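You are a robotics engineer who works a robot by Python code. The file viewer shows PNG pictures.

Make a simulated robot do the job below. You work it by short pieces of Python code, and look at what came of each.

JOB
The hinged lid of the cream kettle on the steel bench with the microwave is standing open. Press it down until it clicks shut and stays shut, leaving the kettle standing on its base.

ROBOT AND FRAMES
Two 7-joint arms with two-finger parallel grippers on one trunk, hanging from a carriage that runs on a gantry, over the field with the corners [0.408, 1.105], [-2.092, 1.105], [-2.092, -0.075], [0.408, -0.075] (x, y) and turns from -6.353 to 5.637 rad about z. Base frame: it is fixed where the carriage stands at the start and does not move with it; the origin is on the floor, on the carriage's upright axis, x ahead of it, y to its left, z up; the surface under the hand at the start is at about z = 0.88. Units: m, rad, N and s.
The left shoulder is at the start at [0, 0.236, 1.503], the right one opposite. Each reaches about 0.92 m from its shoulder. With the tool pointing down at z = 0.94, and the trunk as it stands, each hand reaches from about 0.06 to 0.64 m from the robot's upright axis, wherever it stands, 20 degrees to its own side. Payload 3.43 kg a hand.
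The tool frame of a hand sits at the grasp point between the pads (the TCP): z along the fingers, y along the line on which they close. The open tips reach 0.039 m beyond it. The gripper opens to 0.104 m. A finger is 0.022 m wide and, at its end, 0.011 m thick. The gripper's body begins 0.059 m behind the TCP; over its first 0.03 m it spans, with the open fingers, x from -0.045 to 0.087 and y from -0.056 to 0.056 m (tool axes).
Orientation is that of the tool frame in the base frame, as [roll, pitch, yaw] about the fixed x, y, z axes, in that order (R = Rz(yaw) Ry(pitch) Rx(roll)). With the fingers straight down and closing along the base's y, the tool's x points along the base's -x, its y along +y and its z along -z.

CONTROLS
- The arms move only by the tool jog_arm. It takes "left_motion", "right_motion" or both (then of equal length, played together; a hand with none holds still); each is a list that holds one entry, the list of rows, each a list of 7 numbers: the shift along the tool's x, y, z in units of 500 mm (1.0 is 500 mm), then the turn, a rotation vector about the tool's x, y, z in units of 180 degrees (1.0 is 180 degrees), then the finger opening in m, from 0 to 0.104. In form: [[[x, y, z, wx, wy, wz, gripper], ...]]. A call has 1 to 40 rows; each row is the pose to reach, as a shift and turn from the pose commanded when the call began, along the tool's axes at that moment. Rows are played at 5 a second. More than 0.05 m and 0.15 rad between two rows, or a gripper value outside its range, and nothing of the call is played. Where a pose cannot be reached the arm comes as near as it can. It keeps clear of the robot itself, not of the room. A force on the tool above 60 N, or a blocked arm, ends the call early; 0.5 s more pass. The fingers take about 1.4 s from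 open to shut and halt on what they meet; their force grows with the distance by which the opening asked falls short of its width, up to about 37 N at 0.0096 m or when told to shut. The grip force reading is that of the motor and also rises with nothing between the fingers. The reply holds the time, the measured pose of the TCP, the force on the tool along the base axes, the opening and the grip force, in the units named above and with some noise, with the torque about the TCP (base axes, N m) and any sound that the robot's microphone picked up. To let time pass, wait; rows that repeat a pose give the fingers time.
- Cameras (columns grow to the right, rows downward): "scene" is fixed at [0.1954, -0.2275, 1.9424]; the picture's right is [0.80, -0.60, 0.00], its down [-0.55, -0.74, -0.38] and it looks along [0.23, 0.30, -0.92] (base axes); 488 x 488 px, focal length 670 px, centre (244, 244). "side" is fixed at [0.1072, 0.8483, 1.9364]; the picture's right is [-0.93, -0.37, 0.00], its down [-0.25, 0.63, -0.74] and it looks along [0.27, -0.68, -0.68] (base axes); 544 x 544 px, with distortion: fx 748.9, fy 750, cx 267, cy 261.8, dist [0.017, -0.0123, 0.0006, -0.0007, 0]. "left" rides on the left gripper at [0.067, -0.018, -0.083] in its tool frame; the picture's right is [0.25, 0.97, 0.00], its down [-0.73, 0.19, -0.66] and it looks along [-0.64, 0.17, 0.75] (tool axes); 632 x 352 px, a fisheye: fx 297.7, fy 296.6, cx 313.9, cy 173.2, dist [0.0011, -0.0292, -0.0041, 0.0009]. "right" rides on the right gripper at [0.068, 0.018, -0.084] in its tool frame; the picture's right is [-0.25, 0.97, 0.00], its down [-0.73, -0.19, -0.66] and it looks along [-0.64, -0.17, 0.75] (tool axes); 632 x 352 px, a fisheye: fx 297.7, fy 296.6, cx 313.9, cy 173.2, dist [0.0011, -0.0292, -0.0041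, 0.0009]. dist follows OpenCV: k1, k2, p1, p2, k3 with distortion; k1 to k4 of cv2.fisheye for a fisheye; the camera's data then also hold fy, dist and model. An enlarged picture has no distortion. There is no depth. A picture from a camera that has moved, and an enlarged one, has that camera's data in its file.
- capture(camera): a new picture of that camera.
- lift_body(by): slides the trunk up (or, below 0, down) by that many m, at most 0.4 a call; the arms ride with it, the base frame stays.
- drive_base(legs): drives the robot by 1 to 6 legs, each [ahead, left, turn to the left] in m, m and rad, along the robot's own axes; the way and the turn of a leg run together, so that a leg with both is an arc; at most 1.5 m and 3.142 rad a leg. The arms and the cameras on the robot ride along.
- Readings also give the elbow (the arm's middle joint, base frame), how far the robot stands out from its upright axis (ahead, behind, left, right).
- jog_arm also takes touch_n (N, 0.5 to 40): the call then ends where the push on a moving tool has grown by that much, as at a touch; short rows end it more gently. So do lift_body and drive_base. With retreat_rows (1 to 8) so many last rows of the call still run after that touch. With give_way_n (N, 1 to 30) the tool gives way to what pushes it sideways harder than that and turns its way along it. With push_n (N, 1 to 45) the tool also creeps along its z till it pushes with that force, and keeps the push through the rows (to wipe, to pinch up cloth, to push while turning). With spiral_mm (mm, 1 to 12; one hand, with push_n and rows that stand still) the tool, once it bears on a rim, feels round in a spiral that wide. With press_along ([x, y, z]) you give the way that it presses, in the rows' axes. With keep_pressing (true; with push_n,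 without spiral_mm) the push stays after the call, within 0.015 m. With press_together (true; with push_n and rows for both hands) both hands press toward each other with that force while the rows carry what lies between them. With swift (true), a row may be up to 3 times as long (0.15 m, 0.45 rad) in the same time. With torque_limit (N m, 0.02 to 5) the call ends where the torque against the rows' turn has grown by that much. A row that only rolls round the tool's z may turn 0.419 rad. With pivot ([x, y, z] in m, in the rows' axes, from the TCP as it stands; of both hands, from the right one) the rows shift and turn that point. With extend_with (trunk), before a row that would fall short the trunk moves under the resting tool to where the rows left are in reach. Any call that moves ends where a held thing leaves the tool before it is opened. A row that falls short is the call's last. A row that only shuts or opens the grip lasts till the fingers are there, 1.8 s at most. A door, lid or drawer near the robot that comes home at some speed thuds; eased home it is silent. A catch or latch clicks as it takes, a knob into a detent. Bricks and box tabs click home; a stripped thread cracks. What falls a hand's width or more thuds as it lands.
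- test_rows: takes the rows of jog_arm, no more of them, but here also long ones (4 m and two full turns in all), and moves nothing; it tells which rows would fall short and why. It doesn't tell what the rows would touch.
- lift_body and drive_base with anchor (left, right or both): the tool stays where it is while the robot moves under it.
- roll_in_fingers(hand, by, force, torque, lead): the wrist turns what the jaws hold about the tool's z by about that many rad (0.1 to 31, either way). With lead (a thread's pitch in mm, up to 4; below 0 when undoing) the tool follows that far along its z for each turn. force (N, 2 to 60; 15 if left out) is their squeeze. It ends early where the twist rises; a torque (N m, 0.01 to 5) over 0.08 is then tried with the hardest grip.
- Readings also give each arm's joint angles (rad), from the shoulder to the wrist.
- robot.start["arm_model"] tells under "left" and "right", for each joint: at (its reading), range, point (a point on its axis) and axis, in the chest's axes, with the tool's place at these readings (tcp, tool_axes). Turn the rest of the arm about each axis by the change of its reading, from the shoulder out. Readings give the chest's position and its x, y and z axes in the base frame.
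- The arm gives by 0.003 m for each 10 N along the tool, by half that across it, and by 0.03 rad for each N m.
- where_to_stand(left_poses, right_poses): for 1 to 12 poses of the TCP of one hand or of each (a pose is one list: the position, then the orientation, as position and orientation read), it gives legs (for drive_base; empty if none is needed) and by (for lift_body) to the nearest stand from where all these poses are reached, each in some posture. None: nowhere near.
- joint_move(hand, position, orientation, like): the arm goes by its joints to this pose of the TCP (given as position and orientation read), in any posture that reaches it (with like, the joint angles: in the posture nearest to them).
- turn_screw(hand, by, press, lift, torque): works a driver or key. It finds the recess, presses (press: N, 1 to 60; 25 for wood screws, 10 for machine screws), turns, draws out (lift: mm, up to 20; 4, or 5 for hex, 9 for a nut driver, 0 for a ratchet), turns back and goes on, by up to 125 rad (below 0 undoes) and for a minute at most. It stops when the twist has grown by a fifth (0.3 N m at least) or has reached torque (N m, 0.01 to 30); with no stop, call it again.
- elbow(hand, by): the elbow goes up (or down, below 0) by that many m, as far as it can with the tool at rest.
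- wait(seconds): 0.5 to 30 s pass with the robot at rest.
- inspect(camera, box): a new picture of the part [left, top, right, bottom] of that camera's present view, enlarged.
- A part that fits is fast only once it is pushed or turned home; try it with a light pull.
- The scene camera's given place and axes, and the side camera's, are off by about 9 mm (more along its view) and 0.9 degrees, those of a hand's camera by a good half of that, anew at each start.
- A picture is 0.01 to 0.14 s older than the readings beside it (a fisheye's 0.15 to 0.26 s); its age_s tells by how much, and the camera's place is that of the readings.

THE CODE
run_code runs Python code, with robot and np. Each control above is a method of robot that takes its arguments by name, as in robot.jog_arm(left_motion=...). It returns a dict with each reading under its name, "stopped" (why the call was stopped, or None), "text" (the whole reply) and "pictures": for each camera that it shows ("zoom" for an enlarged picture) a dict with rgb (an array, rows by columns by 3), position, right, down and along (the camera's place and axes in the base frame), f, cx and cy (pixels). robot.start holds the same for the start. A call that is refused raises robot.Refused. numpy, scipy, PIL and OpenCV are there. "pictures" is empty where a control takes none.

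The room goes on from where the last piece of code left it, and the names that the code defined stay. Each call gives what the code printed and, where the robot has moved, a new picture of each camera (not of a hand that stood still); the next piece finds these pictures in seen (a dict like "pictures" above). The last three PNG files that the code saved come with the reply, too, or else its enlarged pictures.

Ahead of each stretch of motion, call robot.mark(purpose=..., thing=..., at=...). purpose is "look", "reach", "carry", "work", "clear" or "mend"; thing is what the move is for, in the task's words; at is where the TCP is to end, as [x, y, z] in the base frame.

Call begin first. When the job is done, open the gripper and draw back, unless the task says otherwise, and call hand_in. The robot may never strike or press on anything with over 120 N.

Request:
begin()

```text
The code runs in /workdir/runs/start0.
time_s: 0.0
left_position: [0.5732, 0.2599, 1.0]
left_orientation: [-3.141, -0.002, -3.141]
left_force: [0.8, 0.4, 0.3]
left_moment: [0.02, -0.02, 0.03]
left_width: 0.1041
left_finger_force: 0.1
left_joint angles: [0.044, 0.565, -0.075, 1.107, 2.506, 1.95, 2.463]
left_elbow: [0.1981, 0.244, 1.2413]
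right_position: [0.4861, -0.238, 0.9997]
right_orientation: [3.141, -0.001, 3.141]
right_force: [0.2, -0.4, -0.1]
right_moment: [-0.03, 0.01, 0.0]
right_width: 0.104
right_finger_force: 0.2
right_joint angles: [0.007, 0.173, 0.108, 1.431, 2.414, 2.117, 2.407]
right_elbow: [0.1088, -0.237, 1.2001]
trunk travel left (down, up): [-0.517, 0.123]
robot x, y, heading: [0.0009, -0.0008, 0.001]
stands out: [0.635, 0.094, 0.327, 0.307]
chest position: [-0.0012, -0.0, 1.5029]
chest axes: [[1.0, 0.0, 0.0], [0.0, 1.0, 0.0], [0.0, 0.0, 1.0]]
at 0 s; pictures: scene, right, left, side
```

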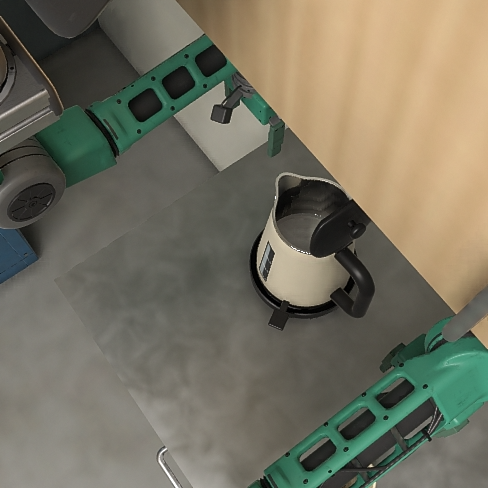

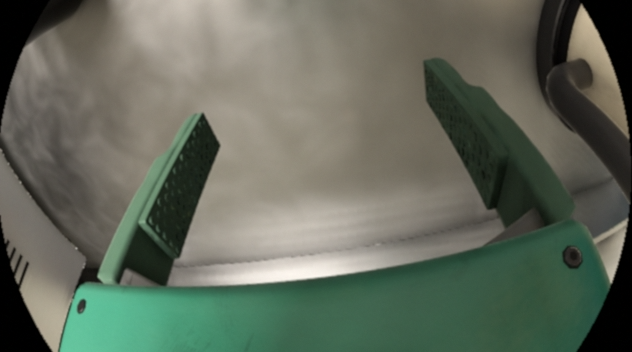

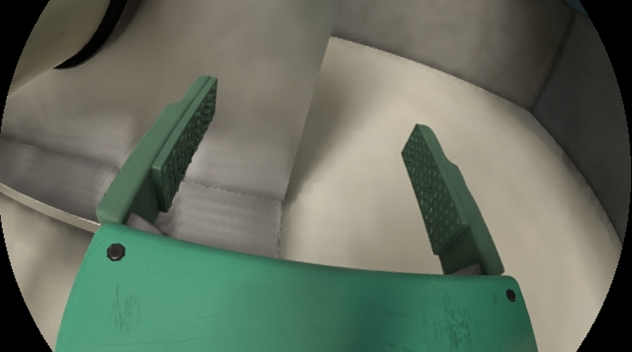

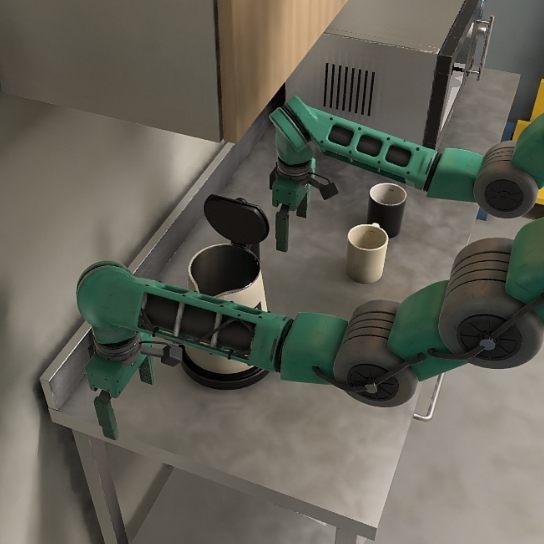

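```python
from PIL import Image
print(robot.start.keys())
print(robot.start['arm_model'])
z1=robot.inspect(camera='scene',box=[230,150,410,330])
z2=robot.inspect(camera='side',box=[160,175,300,315])
z3=robot.inspect(camera='side',box=[110,170,340,400])
for i,z in enumerate([z1,z2,z3]):
    p=z['pictures']['zoom']; print({k:v for k,v in p.items() if k!='rgb'},p['rgb'].shape)
    Image.fromarray(p['rgb']).save(f'z{i}.png')
for k,p in robot.start['pictures'].items(): print(k,{k:v for k,v in p.items() if k!='rgb'})
```

```text
dict_keys(['stopped', 'text', 'time_s', 'left_position', 'left_orientation', 'left_force', 'left_moment', 'left_width', 'left_finger_force', 'left_joint angles', 'left_elbow', 'right_position', 'right_orientation', 'right_force', 'right_moment', 'right_width', 'right_finger_force', 'right_joint angles', 'right_elbow', 'trunk travel left (down, up)', 'robot x, y, heading', 'stands out', 'chest position', 'chest axes', 'pictures', 'arm_model'])
{'left': {'at': [0.04363, 0.56618, -0.07557, 1.10741, 2.50647, 1.94936, 2.46283], 'range': [[-1.8675, 1.8675], [-1.15192, 2.16421], [-0.45379, 1.65806], [0.03491, 2.56563], [-2.86234, 2.86234], [-2.86234, 2.86234], [-3.00197, 3.00197]], 'point': [[0.0, 0.2359, 0.1028], [0.0, 0.2359, 0.0], [0.0866, 0.2397, -0.1365], [0.1958, 0.2445, -0.2614], [0.3172, 0.2498, -0.2957], [0.5729, 0.261, -0.2887], [0.5729, 0.261, -0.3587]], 'axis': [[0.0, 0.0, 1.0], [0.0437, -0.999, 0.0], [0.0437, -0.999, 0.0], [0.0437, -0.999, 0.0], [-0.9987, -0.0437, -0.0271], [-0.5439, 0.674, 0.5], [-0.0001, 0.0002, 1.0]], 'slides': [False, False, False, False, False, False, False], 'tcp': [0.573, 0.2609, -0.5032], 'tool_axes': [[-1.0, -0.0002, -0.0001], [-0.0002, 1.0, -0.0002], [0.0001, -0.0002, -1.0]]}, 'right': {'at': [0.00733, 0.17244, 0.10786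, 1.43047, 2.41449, 2.11726, 2.40733], 'range': [[-1.8675, 1.8675], [-1.15192, 2.16421], [-0.45379, 1.65806], [0.03491, 2.56563], [-2.86234, 2.86234], [-2.86234, 2.86234], [-3.00197, 3.00197]], 'point': [[0.0, -0.2359, 0.1028], [0.0, -0.2359, 0.0], [0.0277, -0.2361, -0.1593], [0.1085, -0.2367, -0.3043], [0.2331, -0.2376, -0.3246], [0.4867, -0.2394, -0.2889], [0.4867, -0.2394, -0.3589]], 'axis': [[0.0, 0.0, -1.0], [-0.0073, -1.0, 0.0], [-0.0073, -1.0, 0.0], [-0.0073, -1.0, 0.0], [0.9902, -0.0072, 0.1395], [0.5803, 0.6428, -0.5001], [0.0, 0.0, -1.0]], 'slides': [False, False, False, False, False, False, False], 'tcp': [0.4867, -0.2394, -0.5034], 'tool_axes': [[-1.0, 0.0, 0.0], [0.0, 1.0, 0.0], [0.0, 0.0, -1.0]]}}
{'position': array([ 0.1954, -0.2275,  1.9424]), 'right': array([ 0.802 , -0.5974,  0.    ]), 'down': array([-0.5525, -0.7417, -0.3803]), 'along': array([ 0.2272,  0.305 , -0.9249]), 'f': 1817.5, 'cx': 38.0, 'cy': 254.8, 'age_s': 0.039} (488, 488, 3)
{'position': array([0.1072, 0.8483, 1.9364]), 'right': array([-0.9284, -0.3715,  0.    ]), 'down': array([-0.2514,  0.6282, -0.7363]), 'along': array([ 0.2736, -0.6836, -0.6766]), 'f': 2910.2, 'cx': 415.6, 'cy': 337.2, 'age_s': 0.031} (544, 544, 3)
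{'position': array([0.1072, 0.8483, 1.9364]), 'right': array([-0.9284, -0.3715,  0.    ]), 'down': array([-0.2514,  0.6282, -0.7363]), 'along': array([ 0.2736, -0.6836, -0.6766]), 'f': 1772.3, 'cx': 371.0, 'cy': 217.2, 'age_s': 0.031} (544, 544, 3)
scene {'position': array([ 0.1954, -0.2275,  1.9424]), 'right': array([ 0.802 , -0.5974,  0.    ]), 'down': array([-0.5525, -0.7417, -0.3803]), 'along': array([ 0.2272,  0.305 , -0.9249]), 'f': 670.4, 'cx': 244.0, 'cy': 244.0, 'age_s': 0.039}
right {'position': array([ 0.4187, -0.2216,  1.0827]), 'right': array([2.525e-01, 9.676e-01, 6.000e-04]), 'down': array([ 0.7296, -0.1909,  0.6566]), 'along': array([ 0.6355, -0.1653, -0.7543]), 'f': 297.7, 'cx': 313.9, 'cy': 173.2, 'fy': 296.6, 'dist': array([ 0.0011, -0.0292, -0.0041,  0.0009]), 'model': 'fisheye', 'age_s': 0.189}
left {'position': array([0.5063, 0.2444, 1.0826]), 'right': array([-2.539e-01,  9.672e-01,  1.000e-04]), 'down': array([0.7303, 0.1916, 0.6557]), 'along': array([ 0.6343,  0.1665, -0.7549]), 'f': 297.7, 'cx': 313.9, 'cy': 173.2, 'fy': 296.6, 'dist': array([ 0.0011, -0.0292, -0.0041,  0.0009]), 'model': 'fisheye', 'age_s': 0.214}
side {'position': array([0.1072, 0.8483, 1.9364]), 'right': array([-0.9284, -0.3715,  0.    ]), 'down': array([-0.2514,  0.6282, -0.7363]), 'along': array([ 0.2736, -0.6836, -0.6766]), 'f': 748.9, 'cx': 267.0, 'cy': 261.8, 'fy': 750.0, 'dist': array([ 0.017 , -0.0123,  0.0006, -0.0007,  0.    ]), 'model': 'radial', 'age_s': 0.031}
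at 0 s; pictures: z0.png, z1.png, z2.png
```

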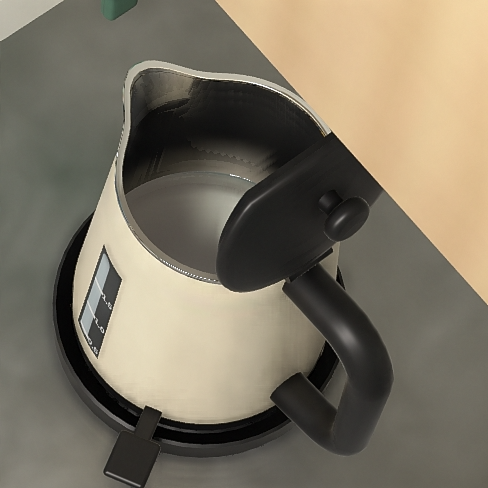

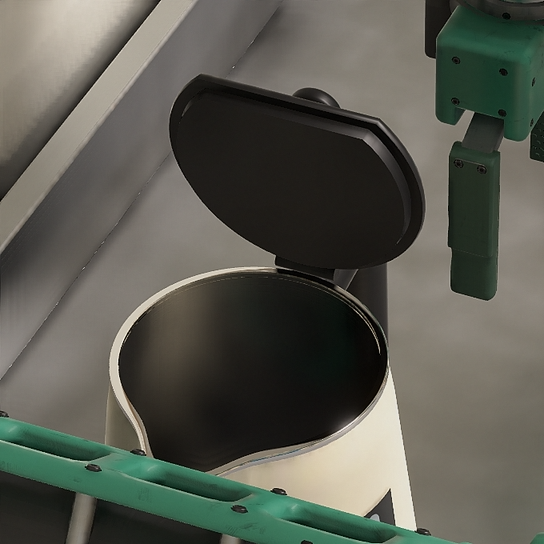

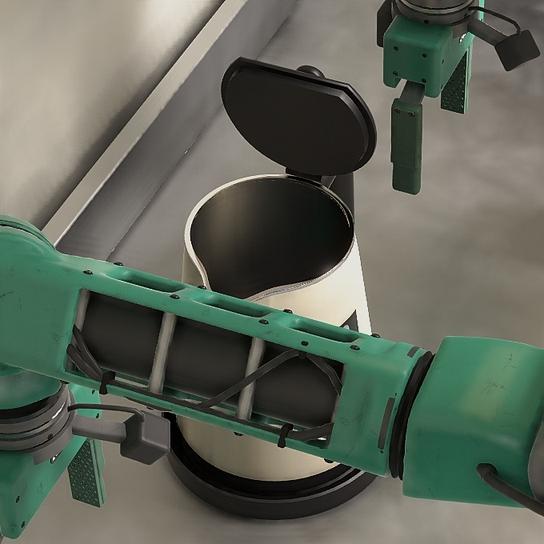

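```python
Z={'s0':z1['pictures']['zoom'],'d0':z2['pictures']['zoom'],'d1':z3['pictures']['zoom']}
def zoom(name,cam,box,sc=2):
    p=robot.inspect(camera=cam,box=box)['pictures']['zoom']; Z[name]=p
    im=Image.fromarray(p['rgb']); im=im.resize((im.width*sc,im.height*sc),Image.LANCZOS); im.save(name+'.png')
    return p
def bright(name,g=0.5,sc=2):
    a=(Z[name]['rgb']/255.)**g*255
    im=Image.fromarray(a.astype('uint8')); im=im.resize((im.width*sc,im.height*sc),Image.LANCZOS); im.save(name+'.png')
zoom('s1','scene',[265,160,385,280]); bright('s1')
zoom('d2','side',[178,185,288,295]); bright('d2')
zoom('d3','side',[150,0,400,250])
```

```text
at 0 s; pictures: s1.png, d2.png, d3.png
```

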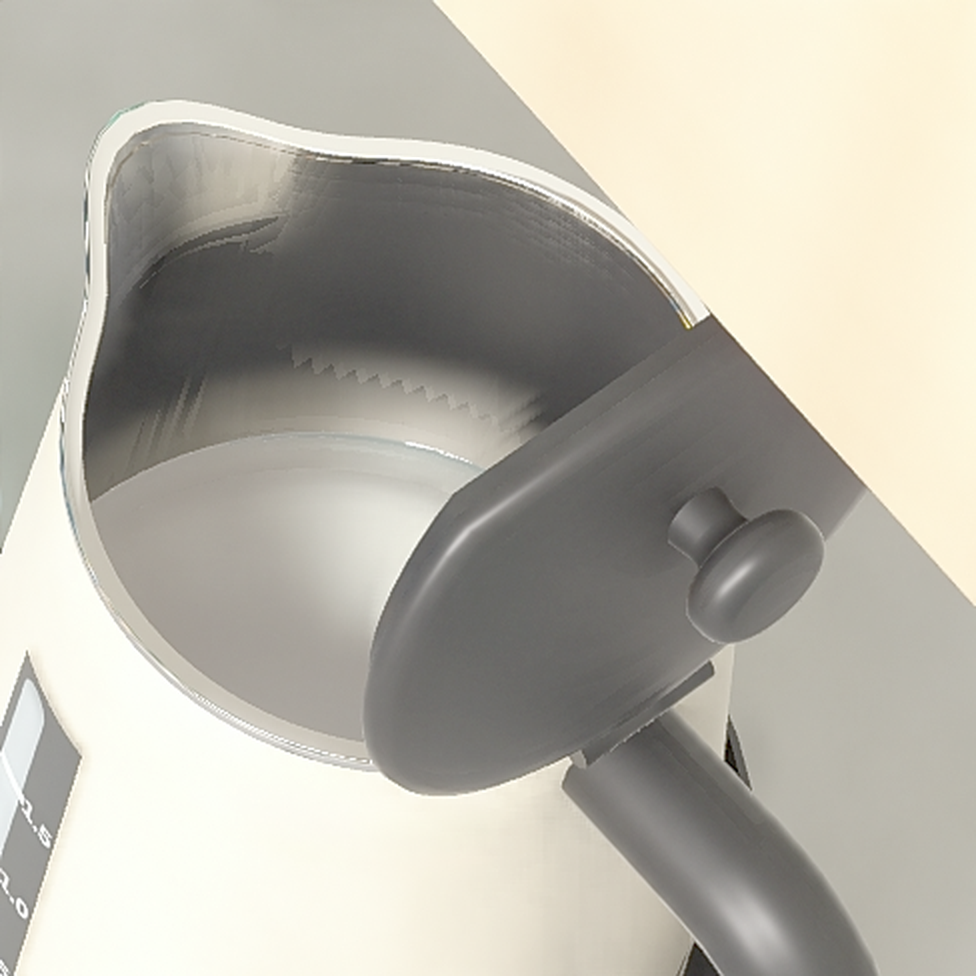

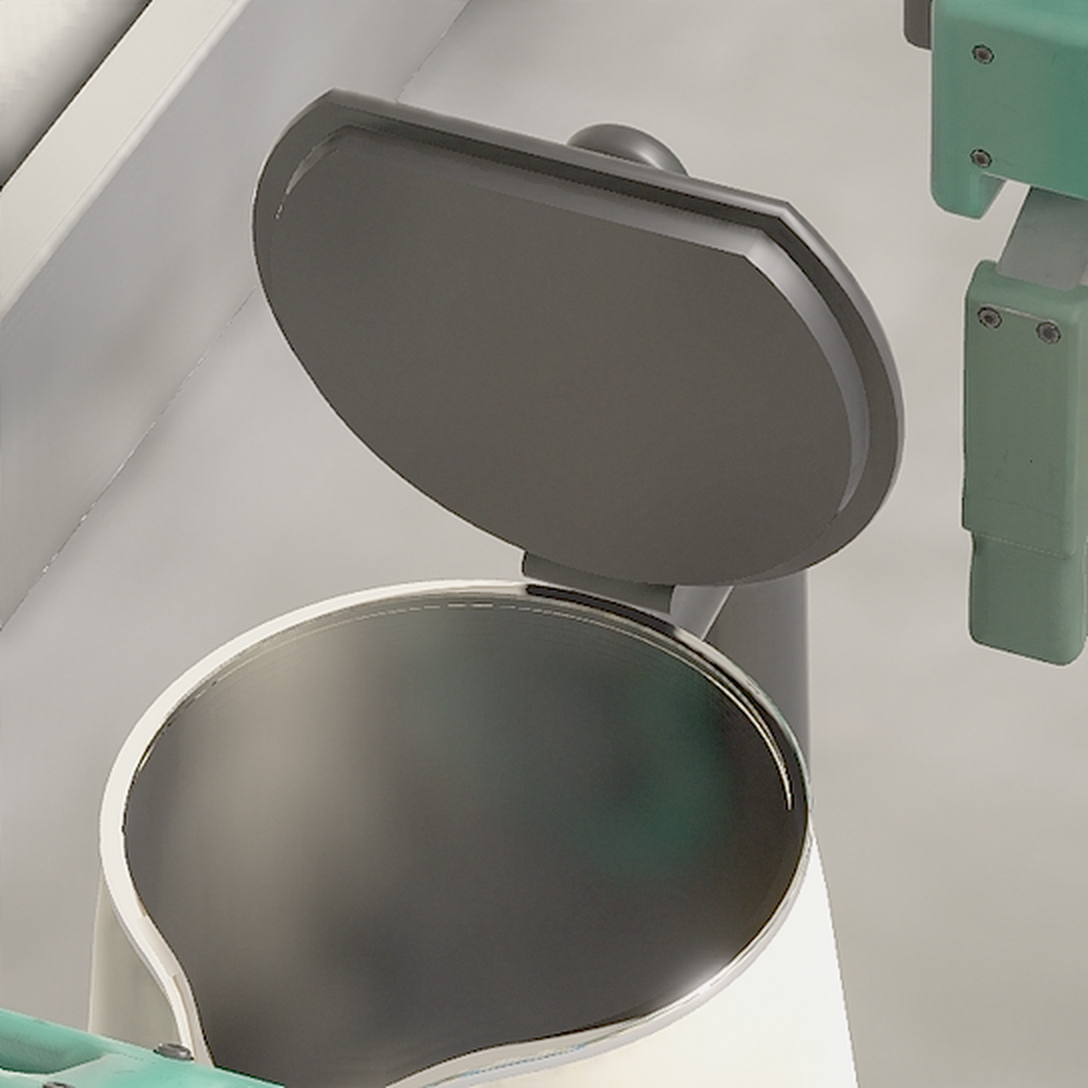

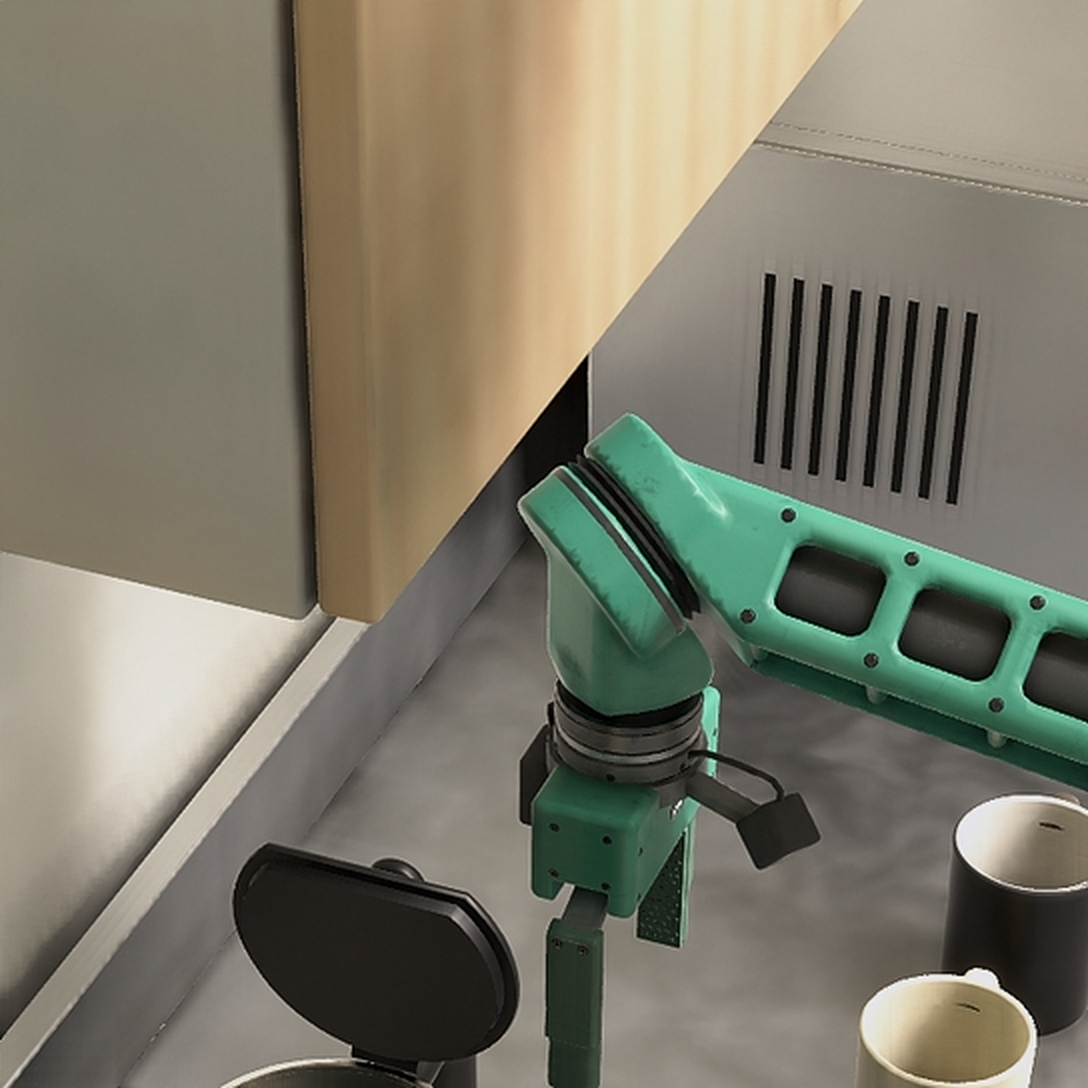

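```python
def ray(p,u,v,sc=2):
    u=(u+.5)/sc-.5; v=(v+.5)/sc-.5
    d=p['along']+p['right']*(u-p['cx'])/p['f']+p['down']*(v-p['cy'])/p.get('fy',p['f'])
    return np.array(p['position']),d/np.linalg.norm(d)
def tri(*rs):
    A=np.zeros((3,3));b=np.zeros(3)
    for o,d in rs:
        M=np.eye(3)-np.outer(d,d);A+=M;b+=M@o
    x=np.linalg.solve(A,b)
    return x.round(4),[round(float(np.linalg.norm(np.cross(x-o,d))),4) for o,d in rs]
def onz(r,z,ax=2):
    o,d=r; return (o+d*(z-o[ax])/d[ax]).round(4)
def proj(p,X,sc=2):
    d=np.array(X)-p['position']; z=d@p['along']
    return np.array([(d@p['right']/z*p['f']+p['cx']+.5)*sc-.5,(d@p['down']/z*p.get('fy',p['f'])+p['cy']+.5)*sc-.5]).T
print('corner under',tri(ray(Z['s1'],455,493),ray(Z['d2'],780,222)))
print('corner top',tri(ray(Z['s1'],475,522),ray(Z['d2'],790,203)))
print('knob',tri(ray(Z['s1'],757,575),ray(Z['d2'],625,172)))
print('hinge',tri(ray(Z['s1'],572,752),ray(Z['d2'],673,600)))
zoom('s2','scene',[200,60,310,170]); bright('s2',.7)
zoom('d4','side',[60,320,190,450]); bright('d4',.7)
zoom('d5','side',[245,150,355,260]); bright('d5',.7)
```

```text
corner under (array([ 0.4708, -0.0129,  1.1958]), [0.0017, 0.0017])
corner top (array([ 0.4708, -0.0182,  1.1955]), [0.0012, 0.0012])
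knob (array([ 0.5104, -0.044 ,  1.1709]), [0.0001, 0.0001])
hinge (array([ 0.4976, -0.031 ,  1.0904]), [0.0002, 0.0002])
at 0 s; pictures: s2.png, d4.png, d5.png
```

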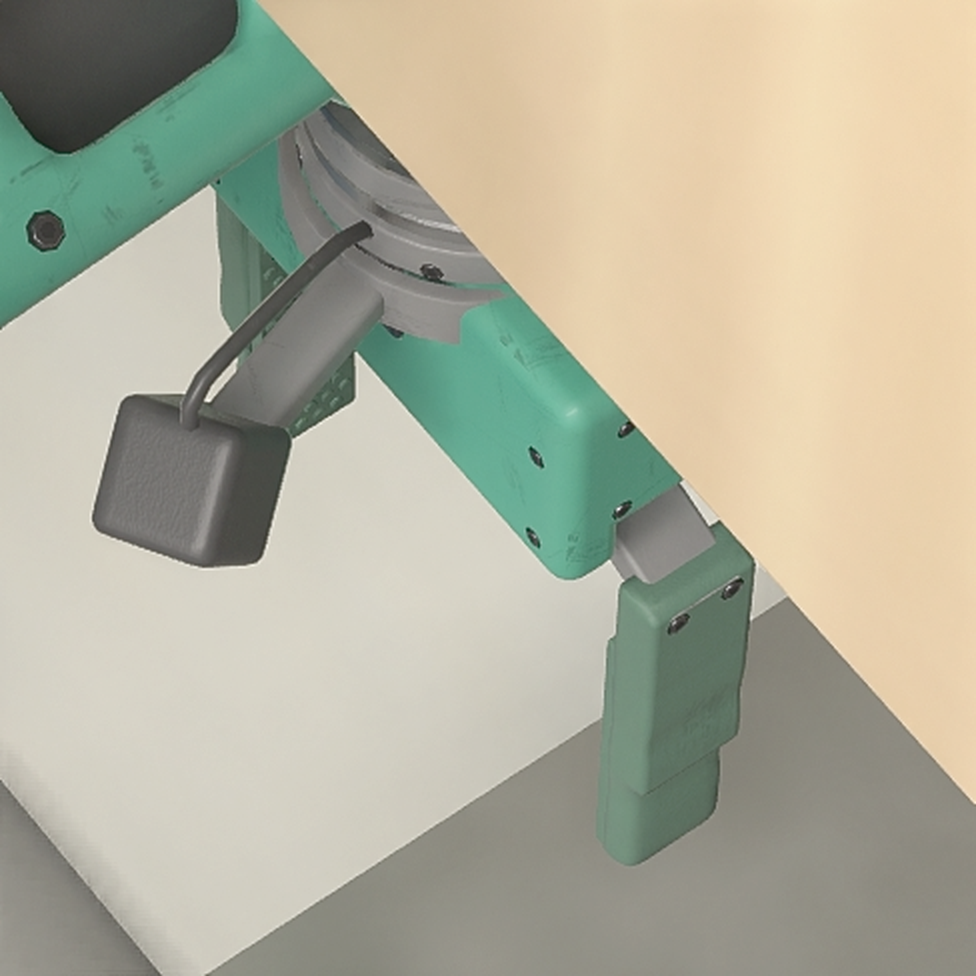

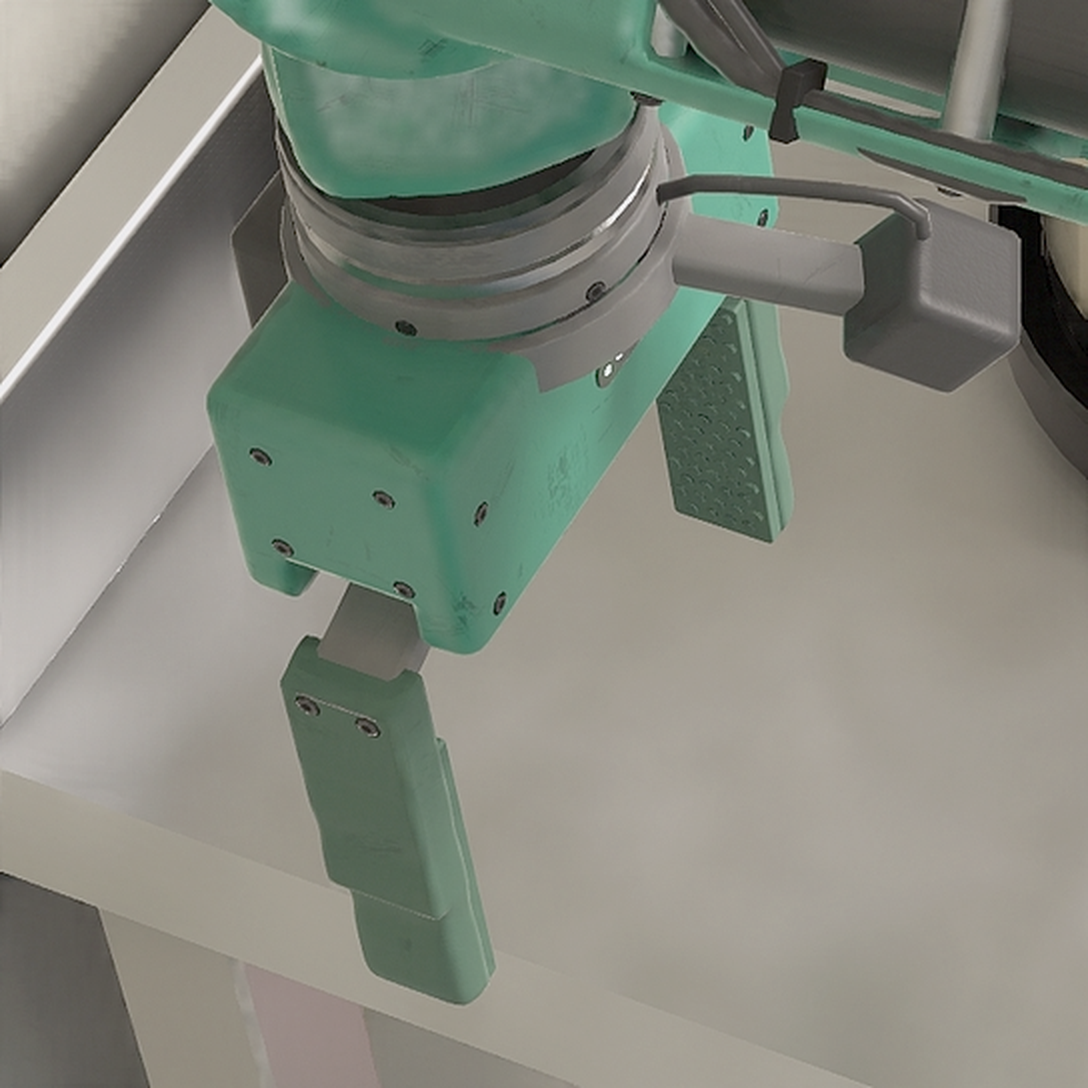

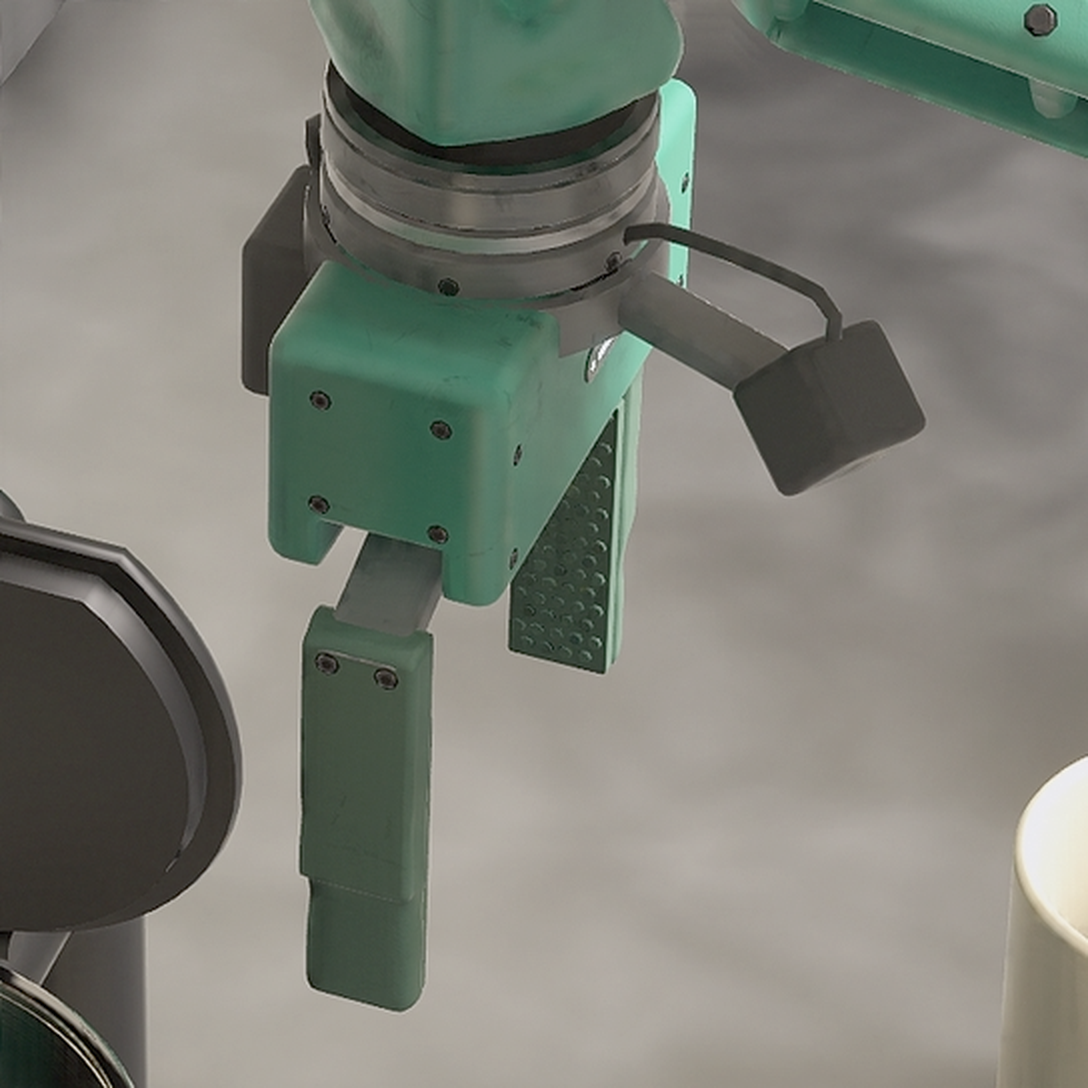

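```python
obs=[('d4',(773,543),(0.5622,0.2079,0.961)),('d4',(676,511),(0.5842,0.2079,0.961)),('d4',(472,1008),(0.5622,0.3229,0.961)),('d4',(368,972),(0.5842,0.3229,0.961)),
('d5',(605,673),(0.4751,-0.290,0.9607)),('d5',(509,649),(0.4971,-0.290,0.9607)),('d5',(410,1014),(0.4751,-0.175,0.9607)),('d5',(306,986),(0.4971,-0.175,0.9607)),
('s2',(630,870),(0.5622,0.1969,0.961)),('s2',(718,815),(0.5842,0.1969,0.961)),('s2',(355,400),(0.5842,0.3119,0.961))]
for n,uv,X in obs:
    o,d=ray(Z[n],*uv); X=np.array(X); e=(o+d*((X-o)@d))-X
    print(n,uv,proj(Z[n],X).round(0),e.round(4))
print('cam L',tri(ray(Z['s2'],190,480),ray(Z['d4'],935,298)))
print('screw',tri(ray(Z['s2'],535,457),ray(Z['d4'],748,131)),tri(ray(Z['s2'],533,538),ray(Z['d4'],763,217)))
zoom('s3','scene',[340,290,488,438]); bright('s3',.7)
zoom('s4','scene',[230,160,390,340]); bright('s4',.6)
zoom('d6','side',[160,270,290,400]); bright('d6',.6)
```

```text
d4 (773, 543) [785. 550.] [0.0025 0.     0.0012]
d4 (676, 511) [685. 517.] [ 0.0019 -0.      0.001 ]
d4 (472, 1008) [ 485. 1018.] [ 0.0027 -0.0003  0.0014]
d4 (368, 972) [380. 980.] [ 0.0024 -0.0001  0.0012]
d5 (605, 673) [610. 676.] [ 0.0012 -0.0001  0.0005]
d5 (509, 649) [510. 651.] [ 0.0004 -0.0002  0.0004]
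d5 (410, 1014) [ 414. 1020.] [ 0.0011 -0.0004  0.0009]
d5 (306, 986) [310. 992.] [ 0.0011 -0.0005  0.0009]
s2 (630, 870) [607. 868.] [ 0.0032 -0.003  -0.0001]
s2 (718, 815) [699. 807.] [ 0.002  -0.0033 -0.0006]
s2 (355, 400) [337. 395.] [ 0.0022 -0.0027 -0.0006]
cam L (array([0.5007, 0.2385, 1.0967]), [0.0001, 0.0001])
screw (array([0.5528, 0.2112, 1.0899]), [0.0003, 0.0003]) (array([0.5527, 0.2107, 1.0659]), [0.0004, 0.0004])
at 0 s; pictures: s3.png, s4.png, d6.png
```

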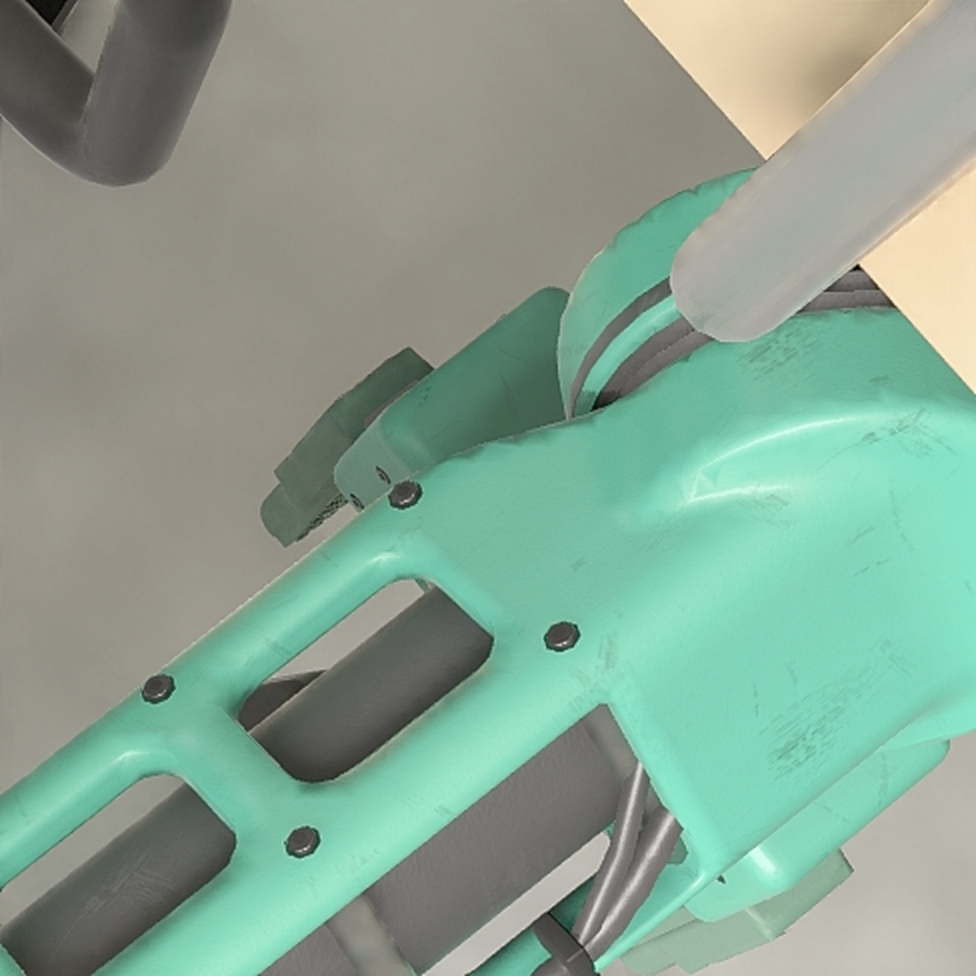

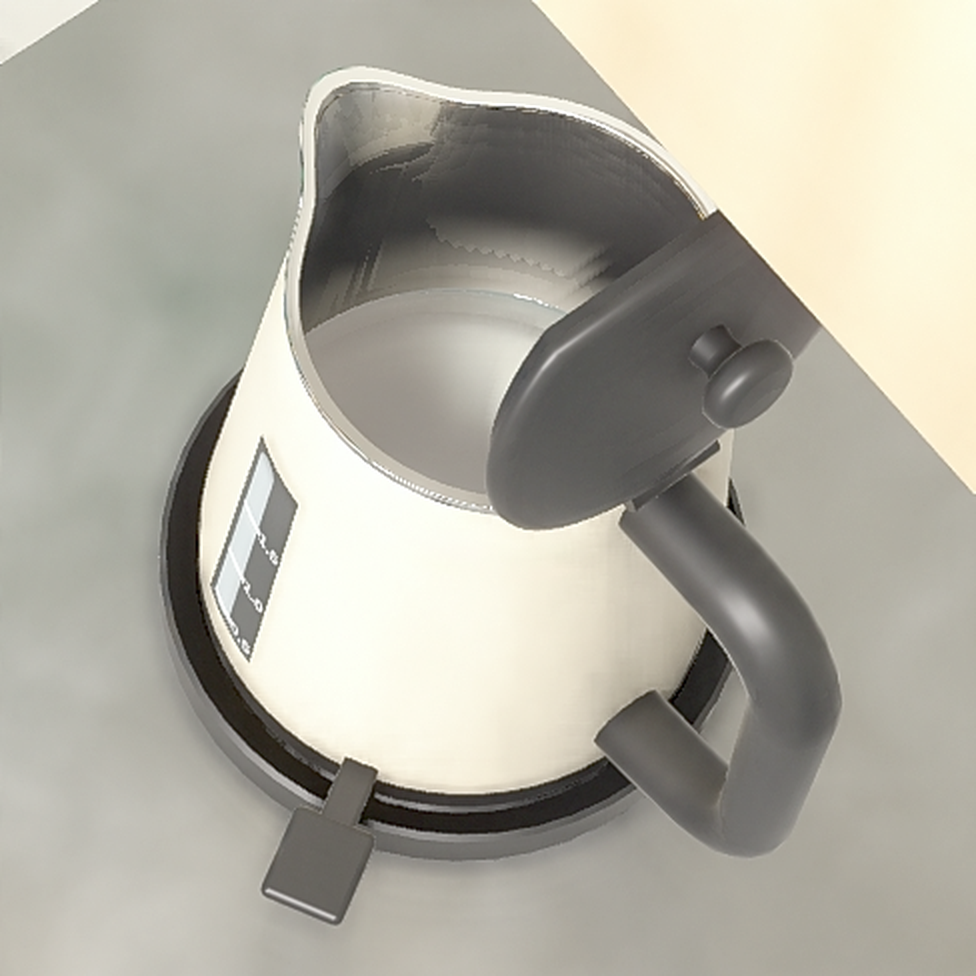

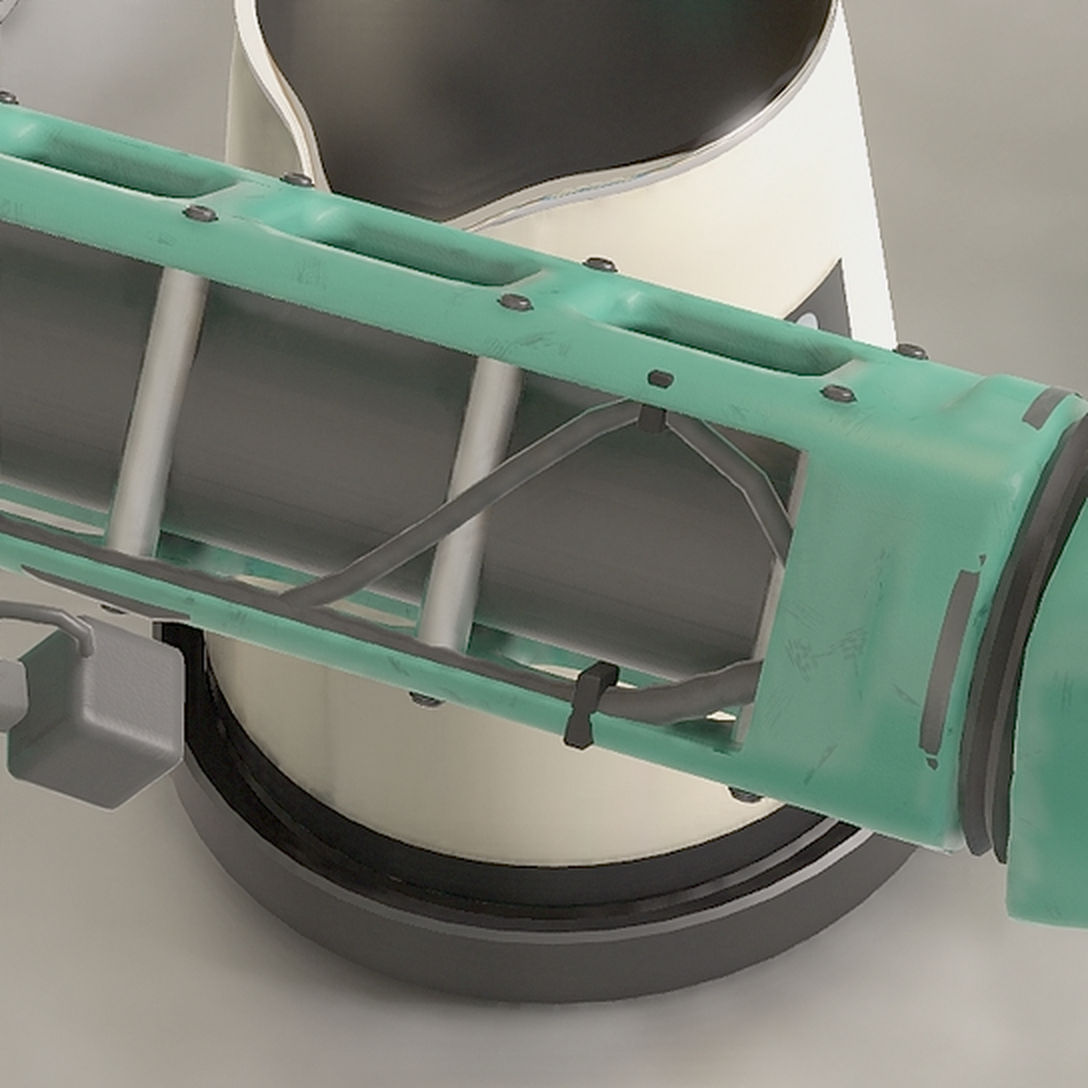

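```python
o,d=ray(Z['s3'],286,547);X=np.array((0.4751,-0.186,0.9607));print((o+d*((X-o)@d))-X)
import copy
def fix(p,cam):
    q=dict(p); q['position']=np.array(p['position'])-(np.array([0.0017,-0.0002,0.001]) if cam=='d' else np.array([0.0025,-0.003,-0.0004])); return q
C={k:fix(p,k[0]) for k,p in Z.items()}
from scipy.optimize import least_squares
rim_s=[(62,440),(70,520),(100,600),(150,665),(220,720),(300,757),(370,771),(480,152),(560,180),(620,218),(670,265),(705,312)]
rim_d=[(100,830),(110,770),(150,705),(220,648),(300,608),(400,584),(500,580),(740,665),(785,725),(808,800),(800,880),(765,940)]
def res(x):
    r=[]
    for n,pts in (('s1',rim_s),('d2',rim_d)):
        for uv in pts:
            o,d=ray(C[n],*uv);P=o+d*(x[2]-o[2])/d[2]; r.append(np.hypot(*(P[:2]-x[:2]))-x[3])
    return r
f=least_squares(res,[.51,.03,1.09,.06]);print('rim',f.x,np.round(f.fun,4))
print('corner under',tri(ray(C['s1'],455,493),ray(C['d2'],780,222)))
ct=tri(ray(C['s1'],475,522),ray(C['d2'],790,203));print('corner top',ct)
print('far corner',onz(ray(C['d2'],333,89),ct[0][2]))
print('knob',tri(ray(C['s1'],757,575),ray(C['d2'],625,172)))
print('hinge',tri(ray(C['s1'],572,752),ray(C['d2'],673,600)))
zr=f.x[2]
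print('spout',onz(ray(C['s1'],125,112),zr))
print('hinge front bottom',onz(ray(C['d2'],523,575),zr),onz(ray(C['d2'],670,612),zr))
print('hinge back',onz(ray(C['s1'],586,766),zr),onz(ray(C['s1'],715,675),zr))
for zz in (1.06,1.08): print('handle',onz(ray(C['s4'],815,665),zz))
# cabinet lower edge: planes from both cameras
def plane(p,a,b):
    o,d1=ray(p,*a);_,d2=ray(p,*b);n=np.cross(d1,d2);n/=np.linalg.norm(n);return n,n@o
o,d1=ray(C['s2'],260,0);_,d2=ray(C['s3'],975,392);n1=np.cross(d1,d2);n1/=np.linalg.norm(n1);c1=n1@o
for uv in [(378,622),(590,352),(860,0)]:
    o,d=ray(C['d3'],*uv);print('cab',o+d*(c1-n1@o)/(n1@d))
```

```text
[ 0.00300199 -0.00385387  0.00071723]
rim [0.50844749 0.03231251 1.08887083 0.0598525 ] [-0.0003  0.      0.0005  0.0005  0.0004  0.0004 -0.      0.0002  0.0001
 -0.0002 -0.0005 -0.0006 -0.0001  0.0003  0.0003  0.      0.0003  0.0002
  0.0002  0.0002 -0.0008 -0.0011 -0.0003  0.0001]
corner under (array([ 0.4681, -0.0101,  1.197 ]), [0.0017, 0.0017])
corner top (array([ 0.4681, -0.0154,  1.1967]), [0.0012, 0.0012])
far corner [ 0.5475 -0.015   1.1967]
knob (array([ 0.5075, -0.0412,  1.1722]), [0.0001, 0.0001])
hinge (array([ 0.4947, -0.0282,  1.0918]), [0.0002, 0.0002])
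spout [0.5099 0.1136 1.0889]
hinge front bottom [ 0.523  -0.0277  1.0889] [ 0.4955 -0.0283  1.0889]
hinge back [ 0.4958 -0.0309  1.0889] [ 0.5239 -0.0312  1.0889]
handle [ 0.5159 -0.0848  1.06  ]
handle [ 0.5086 -0.0879  1.08  ]
cab [0.4113312  0.17883407 1.4471548 ]
cab [0.41314966 0.01397712 1.44211459]
cab [ 0.41144417 -0.25455192  1.44454275]
at 0 s; pictures: none, as the robot has not moved
```

```python
from scipy.spatial.transform import Rotation as Rot, Slerp
print('knob base',onz(ray(C['s1'],698,523),0.508,0),'knob top',onz(ray(C['s1'],772,590),0.508,0))
H=np.array([0.508,-0.030,1.093])
def toolR(a,psi):
    a,psi=np.radians([a,psi])
    z=np.array([np.cos(psi)*np.sin(a),np.sin(psi)*np.sin(a),-np.cos(a)]);y=np.array([-np.sin(psi),np.cos(psi),0])
    return np.column_stack([np.cross(y,z),y,z])
RT=toolR(48,15)
TIP=0.039
def lidpose(th,gap,s=0.082,xc=0.481,R=RT,n0=0.005):
    th=np.radians(th);u=np.array([0,np.cos(th),np.sin(th)]);n=np.array([0,-np.sin(th),np.cos(th)])
    sup=0.011*(abs(R[:,0]@n)+abs(R[:,1]@n))
    c=H+u*s+n*(n0+gap+sup);c[0]=xc
    return c-R[:,2]*TIP
def mkrows(p0,R0,poses,g):
    rows=[]
    for i,(p,R) in enumerate(poses):
        rows.append([*map(float,R0.T@(p-p0)/0.5),*map(float,Rot.from_matrix(R0.T@R).as_rotvec()/np.pi),float(g[i] if hasattr(g,'__len__') else g)])
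    return [rows]
st=robot.start
p0=np.array(st['right_position']);R0=Rot.from_euler('xyz',st['right_orientation']).as_matrix()
p1=lidpose(80,0.03);print(p1)
N=14;sl=Slerp([0,1],Rot.from_matrix([R0,RT]))
ctrl=np.array([0.462,-0.19,1.19])
poses=[]
for i in range(1,N+1):
    t=i/N;t=t*t*(3-2*t)
    p=(1-t)**2*p0+2*t*(1-t)*ctrl+t*t*p1;R=sl(t).as_matrix();poses.append((p,R))
    print(p.round(3),'tip',(p+R[:,2]*TIP).round(3),'wrist',(p-R[:,2]*.2145).round(3),'cam',(p+R@np.array([.075,.018,-.09])).round(3))
rowsA=mkrows(p0,R0,poses,0.0)
arc=[(lidpose(th,0),RT) for th in range(80,-6,-5)]
print(robot.test_rows(right_motion=mkrows(p0,R0,poses+arc,0.0))['text'])
print([a[0].round(3) for a in arc])
```

```text
knob base [ 0.508  -0.0278  1.1672] knob top [ 0.508  -0.0444  1.1717]
[ 0.45300491 -0.06848482  1.20782431]
[ 0.485 -0.237  1.005] tip [ 0.486 -0.236  0.966] wrist [ 0.483 -0.237  1.22 ] cam [ 0.409 -0.219  1.094]
[ 0.483 -0.232  1.02 ] tip [ 0.485 -0.232  0.981] wrist [ 0.474 -0.234  1.235] cam [ 0.404 -0.216  1.107]
[ 0.481 -0.226  1.042] tip [ 0.484 -0.225  1.003] wrist [ 0.46  -0.229  1.256] cam [ 0.397 -0.211  1.125]
[ 0.477 -0.216  1.068] tip [ 0.483 -0.215  1.03 ] wrist [ 0.442 -0.222  1.28 ] cam [ 0.388 -0.204  1.145]
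[ 0.473 -0.204  1.096] tip [ 0.483 -0.202  1.058] wrist [ 0.422 -0.212  1.304] cam [ 0.378 -0.194  1.166]
[ 0.469 -0.189  1.123] tip [ 0.482 -0.187  1.086] wrist [ 0.401 -0.201  1.326] cam [ 0.368 -0.183  1.184]
[ 0.466 -0.172  1.147] tip [ 0.481 -0.169  1.111] wrist [ 0.38  -0.188  1.343] cam [ 0.359 -0.169  1.199]
[ 0.462 -0.153  1.167] tip [ 0.481 -0.149  1.133] wrist [ 0.36  -0.174  1.354] cam [ 0.352 -0.153  1.21 ]
[ 0.46  -0.133  1.183] tip [ 0.481 -0.128  1.15 ] wrist [ 0.342 -0.159  1.361] cam [ 0.346 -0.137  1.216]
[ 0.457 -0.114  1.194] tip [ 0.481 -0.108  1.163] wrist [ 0.327 -0.145  1.362] cam [ 0.341 -0.121  1.218]
[ 0.455 -0.096  1.201] tip [ 0.481 -0.09   1.172] wrist [ 0.315 -0.131  1.36 ] cam [ 0.338 -0.106  1.217]
[ 0.454 -0.082  1.205] tip [ 0.481 -0.075  1.178] wrist [ 0.306 -0.12   1.356] cam [ 0.336 -0.093  1.215]
[ 0.453 -0.072  1.207] tip [ 0.481 -0.065  1.181] wrist [ 0.301 -0.112  1.353] cam [ 0.336 -0.084  1.213]
[ 0.453 -0.068  1.208] tip [ 0.481 -0.061  1.182] wrist [ 0.299 -0.11   1.351] cam [ 0.335 -0.081  1.212]
right hand would fall short: row 24, 25, 26, 27, 28, 29, 30, 31, 32 (row 24: joint 7 at its end (1 is at the shoulder); short by 0.004 m and 0.0 rad; another posture of the arm reaches the last pose; with extend_with the robot looks for a place from which the rows are in reach)
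[array([ 0.453, -0.039,  1.203]), array([ 0.453, -0.031,  1.202]), array([ 0.453, -0.024,  1.202]), array([ 0.453, -0.018,  1.2  ]), array([ 0.453, -0.011,  1.198]), array([ 0.453, -0.004,  1.196]), array([0.453, 0.002, 1.193]), array([0.453, 0.008, 1.189]), array([0.453, 0.014, 1.185]), array([0.453, 0.02 , 1.18 ]), array([0.453, 0.025, 1.174]), array([0.453, 0.03 , 1.168]), array([0.453, 0.034, 1.162]), array([0.453, 0.038, 1.155]), array([0.453, 0.041, 1.148]), array([0.453, 0.043, 1.14 ]), array([0.453, 0.044, 1.132]), array([0.453, 0.045, 1.126])]
at 0 s; pictures: scene, side
```

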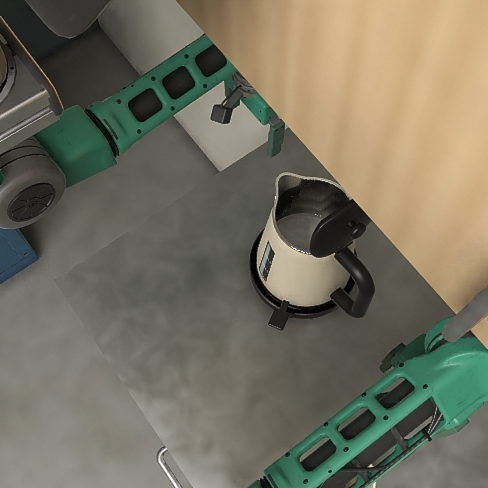

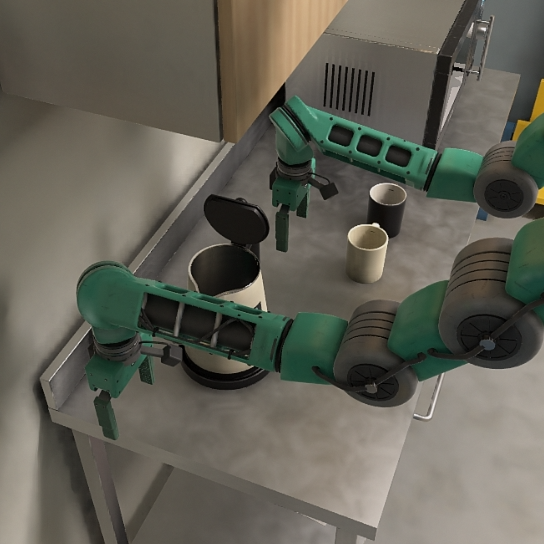

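```python
W=np.array([0.4861,-0.238,1.2142])
for n,uv in [('d3',(630,413)),('d3',(520,500)),('d3',(690,462)),('s3',(560,340)),('s3',(700,180)),('s3',(900,400))]:
    o,d=ray(C[n],*uv);print(n,uv,np.linalg.norm(np.cross(W-o,d)).round(3))
for x in (0.36,0.375,0.39): print('cab handle',onz(ray(C['s3'],725,295),x,0))
def approach(RT,p1,N=14,ctrl=np.array([0.44,-0.19,1.15])):
    sl=Slerp([0,1],Rot.from_matrix([R0,RT]));poses=[]
    for i in range(1,N+1):
        t=i/N;t=t*t*(3-2*t);tr=1-(1-t)**1.3
        poses.append(((1-t)**2*p0+2*t*(1-t)*ctrl+t*t*p1,sl(tr).as_matrix()))
    return poses
for a,psi in [(48,25),(48,35),(52,30),(55,30),(55,40),(52,40),(52,45)]:
    R=toolR(a,psi);ps=approach(R,lidpose(80,0.03,R=R,xc=0.479))
    arc=[(lidpose(th,0,R=R,xc=0.479),R) for th in range(80,-11,-5)]
    cl=min(np.hypot(max(0.412-(p-Q[:,2]*.2145)[0],0),1.444-(p-Q[:,2]*.2145)[2]) for p,Q in ps+arc)
    print(a,psi,round(cl,3),robot.test_rows(right_motion=mkrows(p0,R0,ps+arc,0.0))['text'])
```

```text
d3 (630, 413) 0.049
d3 (520, 500) 0.048
d3 (690, 462) 0.037
s3 (560, 340) 0.046
s3 (700, 180) 0.048
s3 (900, 400) 0.014
cab handle [ 0.36   -0.2156  1.5336]
cab handle [ 0.375  -0.2148  1.4969]
cab handle [ 0.39   -0.214   1.4602]
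48 25 0.138 every row is in reach
48 35 0.127 right hand would fall short: row 10, 11, 12, 13, 14, 15, 16, 17, 18, 19 (row 10: joint 3, 5 at its end (1 is at the shoulder); short by 0.01 m and 0.052 rad; another posture of the arm reaches the last pose; with extend_with the robot looks for a place from which the rows are in reach)
52 30 0.146 right hand would fall short: row 10, 11, 12, 13, 14, 15 (row 10: joint 3, 5 at its end (1 is at the shoulder); short by 0.022 m and 0.087 rad; another posture of the arm reaches the last pose; with extend_with the robot looks for a place from which the rows are in reach)
55 30 0.152 right hand would fall short: row 9, 10, 11, 12, 13, 14, 15, 16, 17, 18 (row 9: joint 3, 5 at its end (1 is at the shoulder); short by 0.015 m and 0.087 rad; another posture of the arm reaches the last pose; with extend_with the robot looks for a place from which the rows are in reach)
55 40 0.149 right hand would fall short: row 8, 9, 10, 11, 12, 13, 14, 15, 16, 17, 18, 19, 20, 21, 22, 23, 24, 25, 26, 27, 28, 29, 30, 31, 32, 33 (row 8: joint 3, 5 at its end (1 is at the shoulder); short by 0.017 m and 0.105 rad; another posture of the arm reaches the last pose; with extend_with the robot looks for a place from which the rows are in reach)
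52 40 0.137 right hand would fall short: row 8, 9, 10, 11, 12, 13, 14, 15, 16, 17, 18, 19, 20, 21, 22, 23, 24, 25, 26, 27, 28, 29, 30, 31, 32, 33 (row 8: joint 5 at its end (1 is at the shoulder); short by 0.014 m and 0.07 rad; another posture of the arm reaches the last pose; with extend_with the robot looks for a place from which the rows are in reach)
52 45 0.13 right hand would fall short: row 8, 9, 10, 11, 12, 13, 14, 15, 16, 17, 18, 19, 20, 21, 22, 23, 24, 25, 26, 27, 28, 29, 30, 31, 32, 33 (row 8: joint 5 at its end (1 is at the shoulder); short by 0.022 m and 0.105 rad; another posture of the arm reaches the last pose; with extend_with the robot looks for a place from which the rows are in reach)
at 0 s; pictures: scene, side
```

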